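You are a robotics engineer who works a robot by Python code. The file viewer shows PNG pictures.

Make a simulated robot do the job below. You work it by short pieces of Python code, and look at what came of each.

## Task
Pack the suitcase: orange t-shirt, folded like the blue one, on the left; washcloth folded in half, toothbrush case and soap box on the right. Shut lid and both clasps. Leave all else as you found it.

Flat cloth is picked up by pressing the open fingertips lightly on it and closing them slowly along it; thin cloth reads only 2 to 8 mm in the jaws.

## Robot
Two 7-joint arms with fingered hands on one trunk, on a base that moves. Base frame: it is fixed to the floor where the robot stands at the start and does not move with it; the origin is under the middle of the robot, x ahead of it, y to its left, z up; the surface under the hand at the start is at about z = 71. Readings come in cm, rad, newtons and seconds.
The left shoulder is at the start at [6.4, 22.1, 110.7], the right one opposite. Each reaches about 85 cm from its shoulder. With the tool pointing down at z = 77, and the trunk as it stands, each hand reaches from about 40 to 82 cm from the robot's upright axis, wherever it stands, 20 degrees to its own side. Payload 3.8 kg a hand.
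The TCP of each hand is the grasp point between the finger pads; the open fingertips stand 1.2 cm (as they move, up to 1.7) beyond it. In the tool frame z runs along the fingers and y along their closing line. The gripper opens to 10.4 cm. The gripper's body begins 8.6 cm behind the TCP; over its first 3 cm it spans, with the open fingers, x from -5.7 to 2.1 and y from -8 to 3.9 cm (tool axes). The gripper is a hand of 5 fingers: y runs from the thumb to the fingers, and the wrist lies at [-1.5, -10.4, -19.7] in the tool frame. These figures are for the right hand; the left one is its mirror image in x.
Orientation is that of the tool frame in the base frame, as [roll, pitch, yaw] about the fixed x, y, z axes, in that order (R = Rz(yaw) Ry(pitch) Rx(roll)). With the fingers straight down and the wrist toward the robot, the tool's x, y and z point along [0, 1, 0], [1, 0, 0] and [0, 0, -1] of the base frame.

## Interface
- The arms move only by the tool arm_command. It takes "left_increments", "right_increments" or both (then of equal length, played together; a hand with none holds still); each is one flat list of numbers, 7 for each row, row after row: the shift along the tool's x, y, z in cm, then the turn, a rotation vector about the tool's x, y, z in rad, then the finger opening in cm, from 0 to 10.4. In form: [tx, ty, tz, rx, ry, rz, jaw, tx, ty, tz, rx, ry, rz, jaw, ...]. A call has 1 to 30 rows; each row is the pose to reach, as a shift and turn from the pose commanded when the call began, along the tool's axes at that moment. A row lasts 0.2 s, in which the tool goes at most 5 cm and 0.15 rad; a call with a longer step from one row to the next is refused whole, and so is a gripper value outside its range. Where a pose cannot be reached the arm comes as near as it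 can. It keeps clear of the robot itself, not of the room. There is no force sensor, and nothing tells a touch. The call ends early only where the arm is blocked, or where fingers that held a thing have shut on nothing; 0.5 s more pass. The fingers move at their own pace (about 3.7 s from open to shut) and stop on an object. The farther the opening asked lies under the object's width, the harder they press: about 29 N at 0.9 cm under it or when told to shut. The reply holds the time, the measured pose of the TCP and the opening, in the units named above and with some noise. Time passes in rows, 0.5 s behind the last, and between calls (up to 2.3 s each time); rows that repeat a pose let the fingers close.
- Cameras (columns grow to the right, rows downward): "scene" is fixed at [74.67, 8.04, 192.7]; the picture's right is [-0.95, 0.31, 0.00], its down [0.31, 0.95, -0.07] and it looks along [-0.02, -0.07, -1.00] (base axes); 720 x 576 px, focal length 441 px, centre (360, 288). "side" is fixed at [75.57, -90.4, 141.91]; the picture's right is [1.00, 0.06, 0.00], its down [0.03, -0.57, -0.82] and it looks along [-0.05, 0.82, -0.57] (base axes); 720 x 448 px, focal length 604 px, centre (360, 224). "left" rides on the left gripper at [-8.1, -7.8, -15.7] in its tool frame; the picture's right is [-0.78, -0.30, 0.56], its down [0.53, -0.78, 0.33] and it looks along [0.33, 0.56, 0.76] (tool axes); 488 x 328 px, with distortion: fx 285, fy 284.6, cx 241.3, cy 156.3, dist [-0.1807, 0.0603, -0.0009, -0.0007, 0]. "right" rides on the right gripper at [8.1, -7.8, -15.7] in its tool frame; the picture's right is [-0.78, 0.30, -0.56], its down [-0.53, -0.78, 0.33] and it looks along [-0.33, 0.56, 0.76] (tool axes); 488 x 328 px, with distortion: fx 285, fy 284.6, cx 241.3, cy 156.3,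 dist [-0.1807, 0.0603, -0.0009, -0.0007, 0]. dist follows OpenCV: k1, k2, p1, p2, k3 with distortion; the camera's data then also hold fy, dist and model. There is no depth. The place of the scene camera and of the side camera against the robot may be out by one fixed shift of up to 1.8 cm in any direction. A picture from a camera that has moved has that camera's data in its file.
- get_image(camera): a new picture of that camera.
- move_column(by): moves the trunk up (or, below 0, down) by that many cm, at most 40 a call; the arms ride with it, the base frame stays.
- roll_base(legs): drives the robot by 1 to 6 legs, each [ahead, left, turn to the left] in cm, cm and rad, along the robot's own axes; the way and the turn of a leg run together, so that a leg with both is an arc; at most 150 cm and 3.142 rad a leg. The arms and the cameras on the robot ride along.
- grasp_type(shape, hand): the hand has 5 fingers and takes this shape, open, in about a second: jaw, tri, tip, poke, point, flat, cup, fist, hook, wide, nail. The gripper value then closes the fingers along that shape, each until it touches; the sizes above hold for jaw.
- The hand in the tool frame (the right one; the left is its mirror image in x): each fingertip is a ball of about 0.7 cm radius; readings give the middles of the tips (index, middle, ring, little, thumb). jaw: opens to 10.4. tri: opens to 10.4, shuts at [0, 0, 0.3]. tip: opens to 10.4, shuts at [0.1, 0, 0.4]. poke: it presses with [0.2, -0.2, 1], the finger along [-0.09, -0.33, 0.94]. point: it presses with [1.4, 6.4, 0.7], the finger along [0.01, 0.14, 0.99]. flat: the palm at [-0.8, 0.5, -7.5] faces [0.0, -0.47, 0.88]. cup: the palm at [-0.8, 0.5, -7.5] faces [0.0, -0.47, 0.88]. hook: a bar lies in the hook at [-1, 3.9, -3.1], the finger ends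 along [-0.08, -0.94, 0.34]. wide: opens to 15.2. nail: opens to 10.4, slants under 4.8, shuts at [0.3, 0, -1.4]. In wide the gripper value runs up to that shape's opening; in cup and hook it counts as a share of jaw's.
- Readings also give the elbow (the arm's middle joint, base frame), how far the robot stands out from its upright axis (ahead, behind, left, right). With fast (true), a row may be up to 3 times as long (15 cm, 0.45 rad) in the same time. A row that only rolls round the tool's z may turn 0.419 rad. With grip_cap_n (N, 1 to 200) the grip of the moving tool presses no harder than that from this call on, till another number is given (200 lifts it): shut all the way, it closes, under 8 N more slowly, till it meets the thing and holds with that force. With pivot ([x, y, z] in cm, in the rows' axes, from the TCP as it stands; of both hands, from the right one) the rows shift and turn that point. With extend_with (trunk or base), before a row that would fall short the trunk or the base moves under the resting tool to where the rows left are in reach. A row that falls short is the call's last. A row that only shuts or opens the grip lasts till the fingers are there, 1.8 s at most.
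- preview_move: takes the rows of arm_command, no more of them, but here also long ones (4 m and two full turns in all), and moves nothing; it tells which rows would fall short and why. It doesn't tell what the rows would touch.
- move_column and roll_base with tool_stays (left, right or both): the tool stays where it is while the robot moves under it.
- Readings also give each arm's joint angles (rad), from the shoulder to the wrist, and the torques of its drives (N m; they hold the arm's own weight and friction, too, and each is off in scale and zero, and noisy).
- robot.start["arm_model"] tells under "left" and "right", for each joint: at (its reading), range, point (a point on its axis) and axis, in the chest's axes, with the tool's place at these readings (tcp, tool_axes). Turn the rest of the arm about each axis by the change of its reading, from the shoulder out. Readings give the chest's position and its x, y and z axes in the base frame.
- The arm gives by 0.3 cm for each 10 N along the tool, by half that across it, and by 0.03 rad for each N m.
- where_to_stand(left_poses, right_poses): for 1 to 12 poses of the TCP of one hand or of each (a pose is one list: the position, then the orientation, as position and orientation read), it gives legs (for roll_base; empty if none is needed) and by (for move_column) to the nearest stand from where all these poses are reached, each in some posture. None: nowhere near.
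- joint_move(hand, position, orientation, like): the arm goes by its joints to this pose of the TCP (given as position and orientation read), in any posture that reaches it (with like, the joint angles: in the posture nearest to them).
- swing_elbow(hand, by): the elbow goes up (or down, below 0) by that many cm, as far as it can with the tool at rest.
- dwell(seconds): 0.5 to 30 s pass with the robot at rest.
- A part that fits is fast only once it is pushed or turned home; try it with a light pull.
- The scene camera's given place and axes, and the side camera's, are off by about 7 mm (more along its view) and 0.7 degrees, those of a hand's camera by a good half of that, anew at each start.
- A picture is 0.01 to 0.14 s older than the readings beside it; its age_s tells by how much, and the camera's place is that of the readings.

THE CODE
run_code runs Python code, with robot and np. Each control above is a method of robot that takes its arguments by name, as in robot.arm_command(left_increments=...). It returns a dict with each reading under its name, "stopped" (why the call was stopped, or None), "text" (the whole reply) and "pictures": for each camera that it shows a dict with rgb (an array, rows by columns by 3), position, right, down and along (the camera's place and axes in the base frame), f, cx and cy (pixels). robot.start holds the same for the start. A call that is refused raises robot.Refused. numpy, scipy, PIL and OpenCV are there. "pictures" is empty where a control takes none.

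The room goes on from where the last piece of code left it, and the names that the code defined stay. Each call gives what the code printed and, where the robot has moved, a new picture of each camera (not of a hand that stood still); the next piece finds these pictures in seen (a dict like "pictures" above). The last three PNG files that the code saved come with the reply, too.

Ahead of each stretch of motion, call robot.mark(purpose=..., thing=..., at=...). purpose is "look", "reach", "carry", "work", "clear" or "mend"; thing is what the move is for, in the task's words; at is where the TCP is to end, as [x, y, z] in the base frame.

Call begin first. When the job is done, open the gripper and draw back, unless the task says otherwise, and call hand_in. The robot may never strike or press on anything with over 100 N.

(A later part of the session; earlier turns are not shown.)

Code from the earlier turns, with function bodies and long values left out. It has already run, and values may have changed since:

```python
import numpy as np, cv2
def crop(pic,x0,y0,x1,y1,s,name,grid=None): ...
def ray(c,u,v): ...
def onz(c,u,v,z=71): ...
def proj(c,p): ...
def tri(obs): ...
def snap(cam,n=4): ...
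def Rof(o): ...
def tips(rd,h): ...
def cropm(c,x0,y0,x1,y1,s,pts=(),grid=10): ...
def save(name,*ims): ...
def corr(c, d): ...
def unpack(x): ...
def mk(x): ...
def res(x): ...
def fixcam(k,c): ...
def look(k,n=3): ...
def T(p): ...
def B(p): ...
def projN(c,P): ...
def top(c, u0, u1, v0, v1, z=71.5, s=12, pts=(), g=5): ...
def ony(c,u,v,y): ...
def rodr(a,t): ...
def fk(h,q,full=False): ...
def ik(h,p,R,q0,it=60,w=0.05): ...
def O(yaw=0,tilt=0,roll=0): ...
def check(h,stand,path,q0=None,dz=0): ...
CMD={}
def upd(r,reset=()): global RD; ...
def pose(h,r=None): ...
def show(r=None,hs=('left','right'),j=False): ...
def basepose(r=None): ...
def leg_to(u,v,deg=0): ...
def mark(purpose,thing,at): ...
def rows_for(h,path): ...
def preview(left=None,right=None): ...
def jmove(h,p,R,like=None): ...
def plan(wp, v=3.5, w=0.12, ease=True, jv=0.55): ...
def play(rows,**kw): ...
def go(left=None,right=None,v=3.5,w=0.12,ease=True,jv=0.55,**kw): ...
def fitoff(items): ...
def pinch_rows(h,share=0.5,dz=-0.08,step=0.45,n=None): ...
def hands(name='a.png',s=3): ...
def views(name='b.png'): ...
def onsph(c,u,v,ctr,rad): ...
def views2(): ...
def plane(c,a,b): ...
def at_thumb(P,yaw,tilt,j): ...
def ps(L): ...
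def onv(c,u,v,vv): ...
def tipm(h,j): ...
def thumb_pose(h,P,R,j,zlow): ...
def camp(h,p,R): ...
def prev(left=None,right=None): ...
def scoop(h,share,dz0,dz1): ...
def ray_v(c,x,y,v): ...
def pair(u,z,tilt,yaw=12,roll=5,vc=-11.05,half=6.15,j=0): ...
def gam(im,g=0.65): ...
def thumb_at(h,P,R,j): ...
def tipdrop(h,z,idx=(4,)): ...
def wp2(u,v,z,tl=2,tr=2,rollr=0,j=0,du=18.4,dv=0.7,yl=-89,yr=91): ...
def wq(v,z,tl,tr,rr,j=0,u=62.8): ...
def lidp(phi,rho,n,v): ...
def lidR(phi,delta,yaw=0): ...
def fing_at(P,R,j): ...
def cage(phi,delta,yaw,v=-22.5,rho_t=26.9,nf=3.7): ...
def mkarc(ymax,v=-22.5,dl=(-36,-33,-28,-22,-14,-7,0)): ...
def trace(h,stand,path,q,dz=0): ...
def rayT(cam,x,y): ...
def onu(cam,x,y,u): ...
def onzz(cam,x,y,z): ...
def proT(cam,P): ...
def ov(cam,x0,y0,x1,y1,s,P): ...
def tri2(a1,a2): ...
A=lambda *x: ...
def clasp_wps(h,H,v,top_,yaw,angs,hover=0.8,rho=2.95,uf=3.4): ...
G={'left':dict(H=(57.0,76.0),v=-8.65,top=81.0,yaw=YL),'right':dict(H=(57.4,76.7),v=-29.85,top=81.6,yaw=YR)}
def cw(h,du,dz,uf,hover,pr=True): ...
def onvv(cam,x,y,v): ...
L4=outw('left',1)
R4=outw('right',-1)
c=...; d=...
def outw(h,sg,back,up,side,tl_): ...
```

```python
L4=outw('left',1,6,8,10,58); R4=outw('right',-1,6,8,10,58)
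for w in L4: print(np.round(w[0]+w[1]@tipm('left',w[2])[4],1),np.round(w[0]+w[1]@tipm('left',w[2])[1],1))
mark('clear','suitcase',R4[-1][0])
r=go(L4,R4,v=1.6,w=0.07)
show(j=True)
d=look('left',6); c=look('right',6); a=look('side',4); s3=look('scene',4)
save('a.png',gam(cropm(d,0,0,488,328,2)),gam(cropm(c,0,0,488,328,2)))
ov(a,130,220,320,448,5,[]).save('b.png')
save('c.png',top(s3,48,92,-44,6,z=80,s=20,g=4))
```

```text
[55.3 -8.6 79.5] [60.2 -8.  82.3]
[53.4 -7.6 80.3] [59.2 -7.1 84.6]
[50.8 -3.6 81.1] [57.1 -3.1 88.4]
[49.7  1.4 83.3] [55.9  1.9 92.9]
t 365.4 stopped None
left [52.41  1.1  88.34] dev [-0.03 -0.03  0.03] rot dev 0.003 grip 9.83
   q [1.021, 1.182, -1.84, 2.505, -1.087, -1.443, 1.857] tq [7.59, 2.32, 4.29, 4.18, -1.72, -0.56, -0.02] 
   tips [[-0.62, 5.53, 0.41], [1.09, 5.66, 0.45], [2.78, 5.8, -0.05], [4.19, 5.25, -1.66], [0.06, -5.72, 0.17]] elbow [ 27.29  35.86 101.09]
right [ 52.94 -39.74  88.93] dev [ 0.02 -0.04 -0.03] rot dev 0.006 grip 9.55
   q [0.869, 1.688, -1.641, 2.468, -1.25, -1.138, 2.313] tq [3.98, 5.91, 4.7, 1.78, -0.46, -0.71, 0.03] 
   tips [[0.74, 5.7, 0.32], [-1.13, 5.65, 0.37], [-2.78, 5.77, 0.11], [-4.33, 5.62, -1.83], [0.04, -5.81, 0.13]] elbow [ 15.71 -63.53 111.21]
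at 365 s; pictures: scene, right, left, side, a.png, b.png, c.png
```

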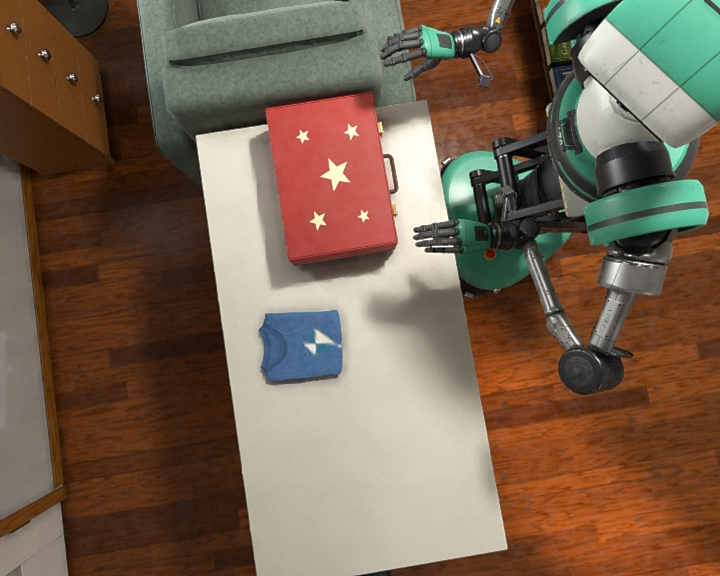

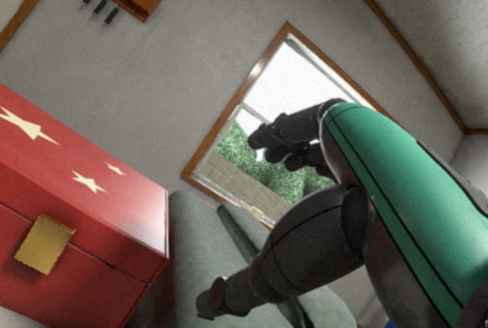

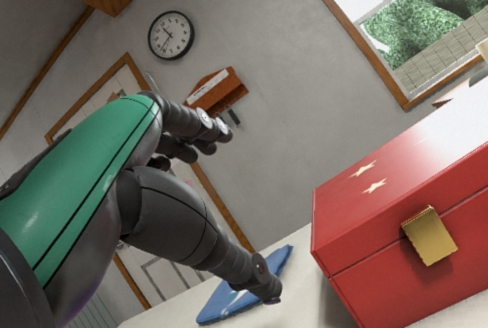

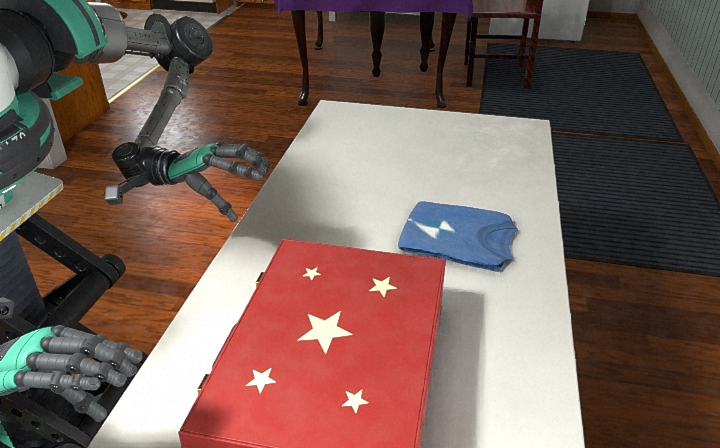

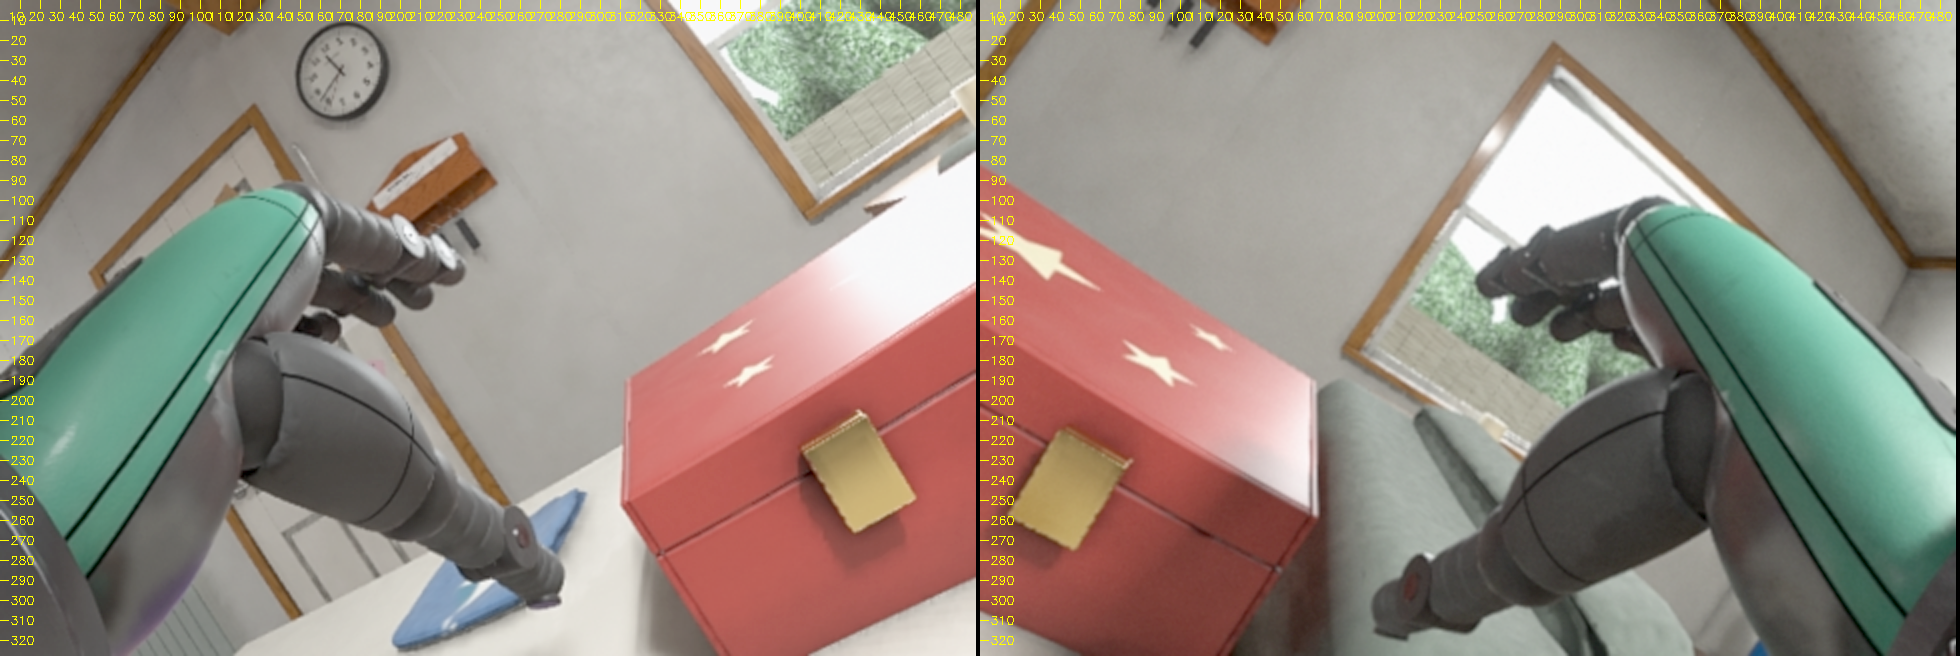

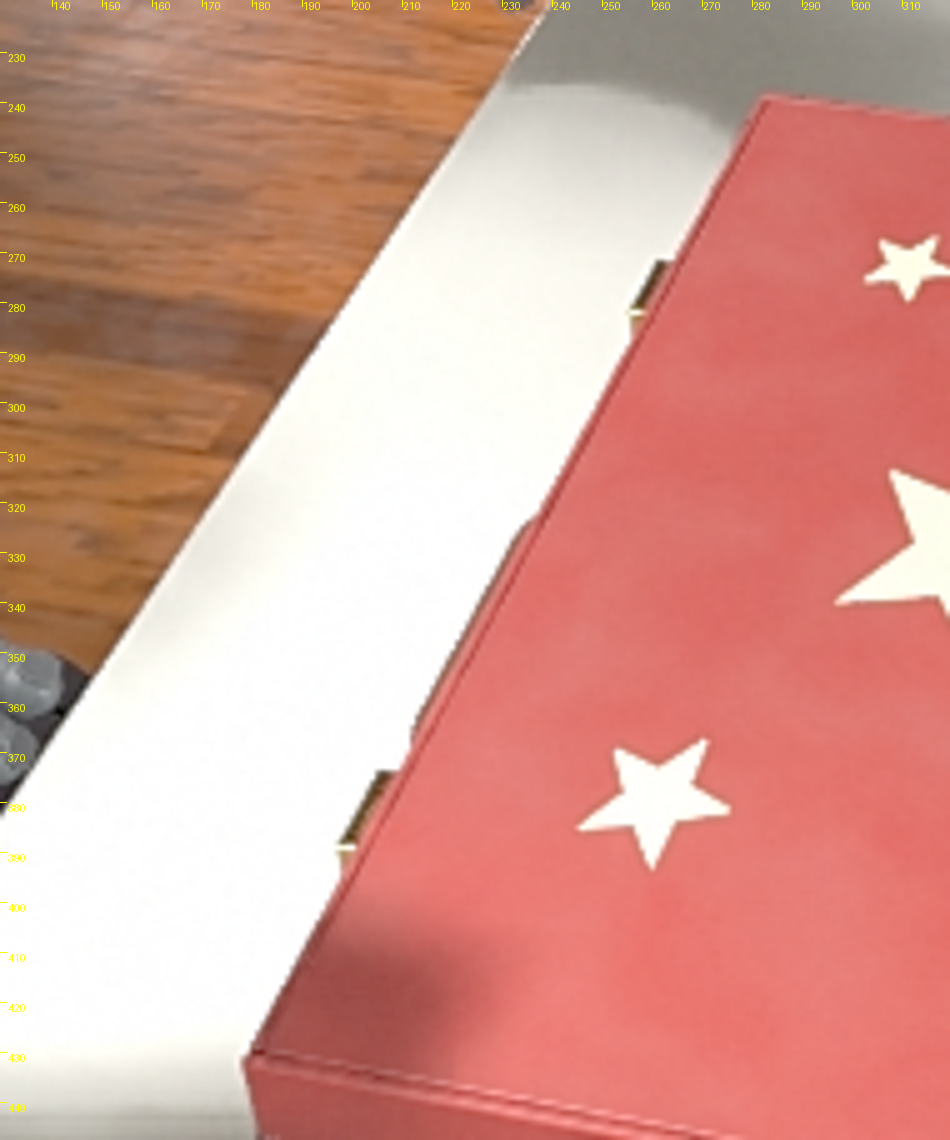

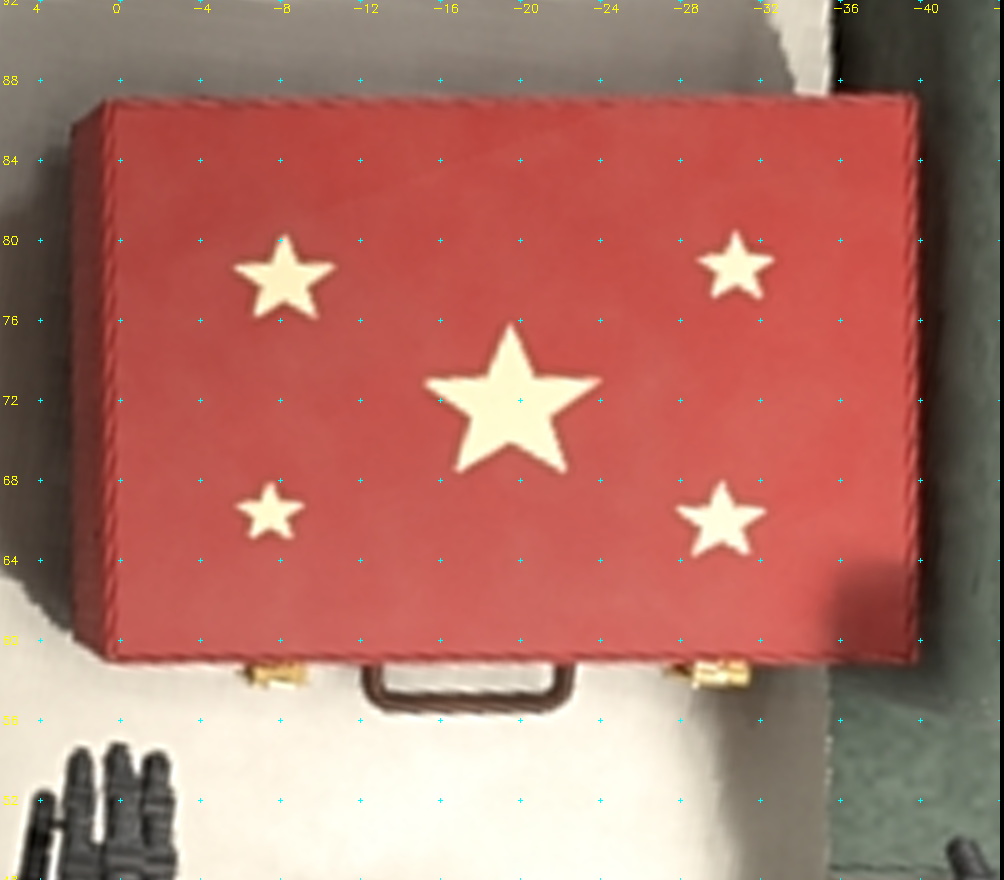

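```python
p0=robot.start['pictures']
save('a.png',p0['scene']['rgb'],s3['rgb'])
save('b.png',p0['side']['rgb'],a['rgb'])
```

```text
at 365 s; pictures: a.png, b.png
```

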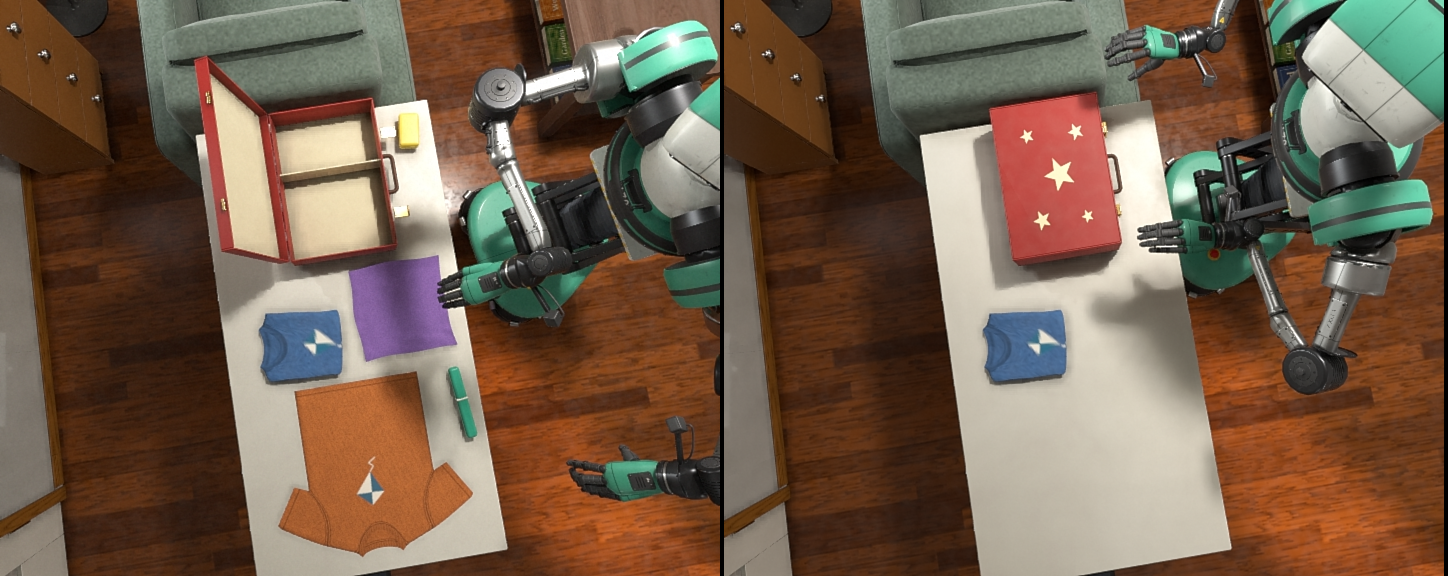

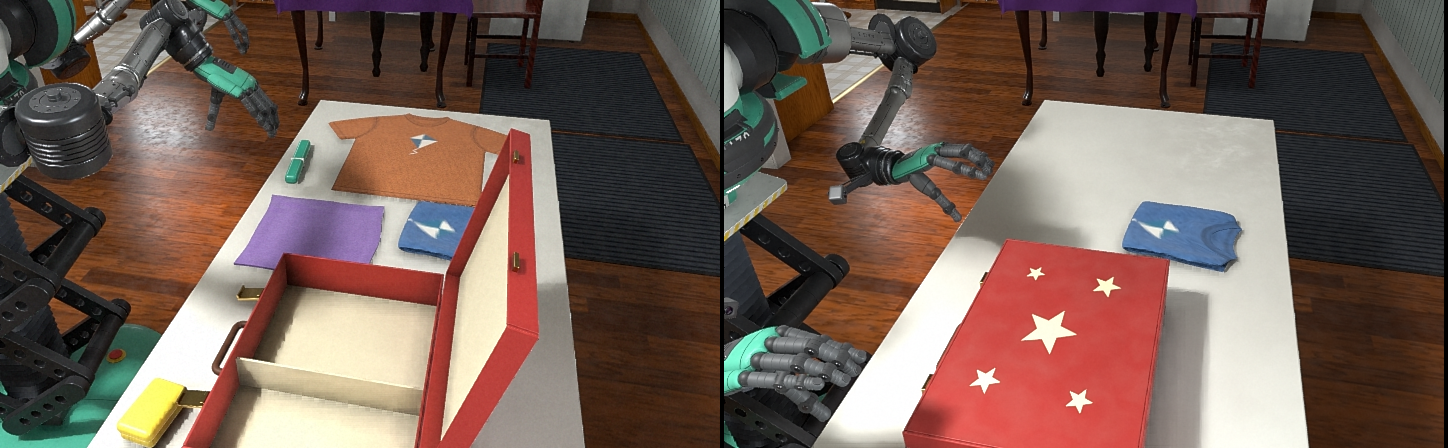

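Request:
hand_in()

```text
Handed in.
```

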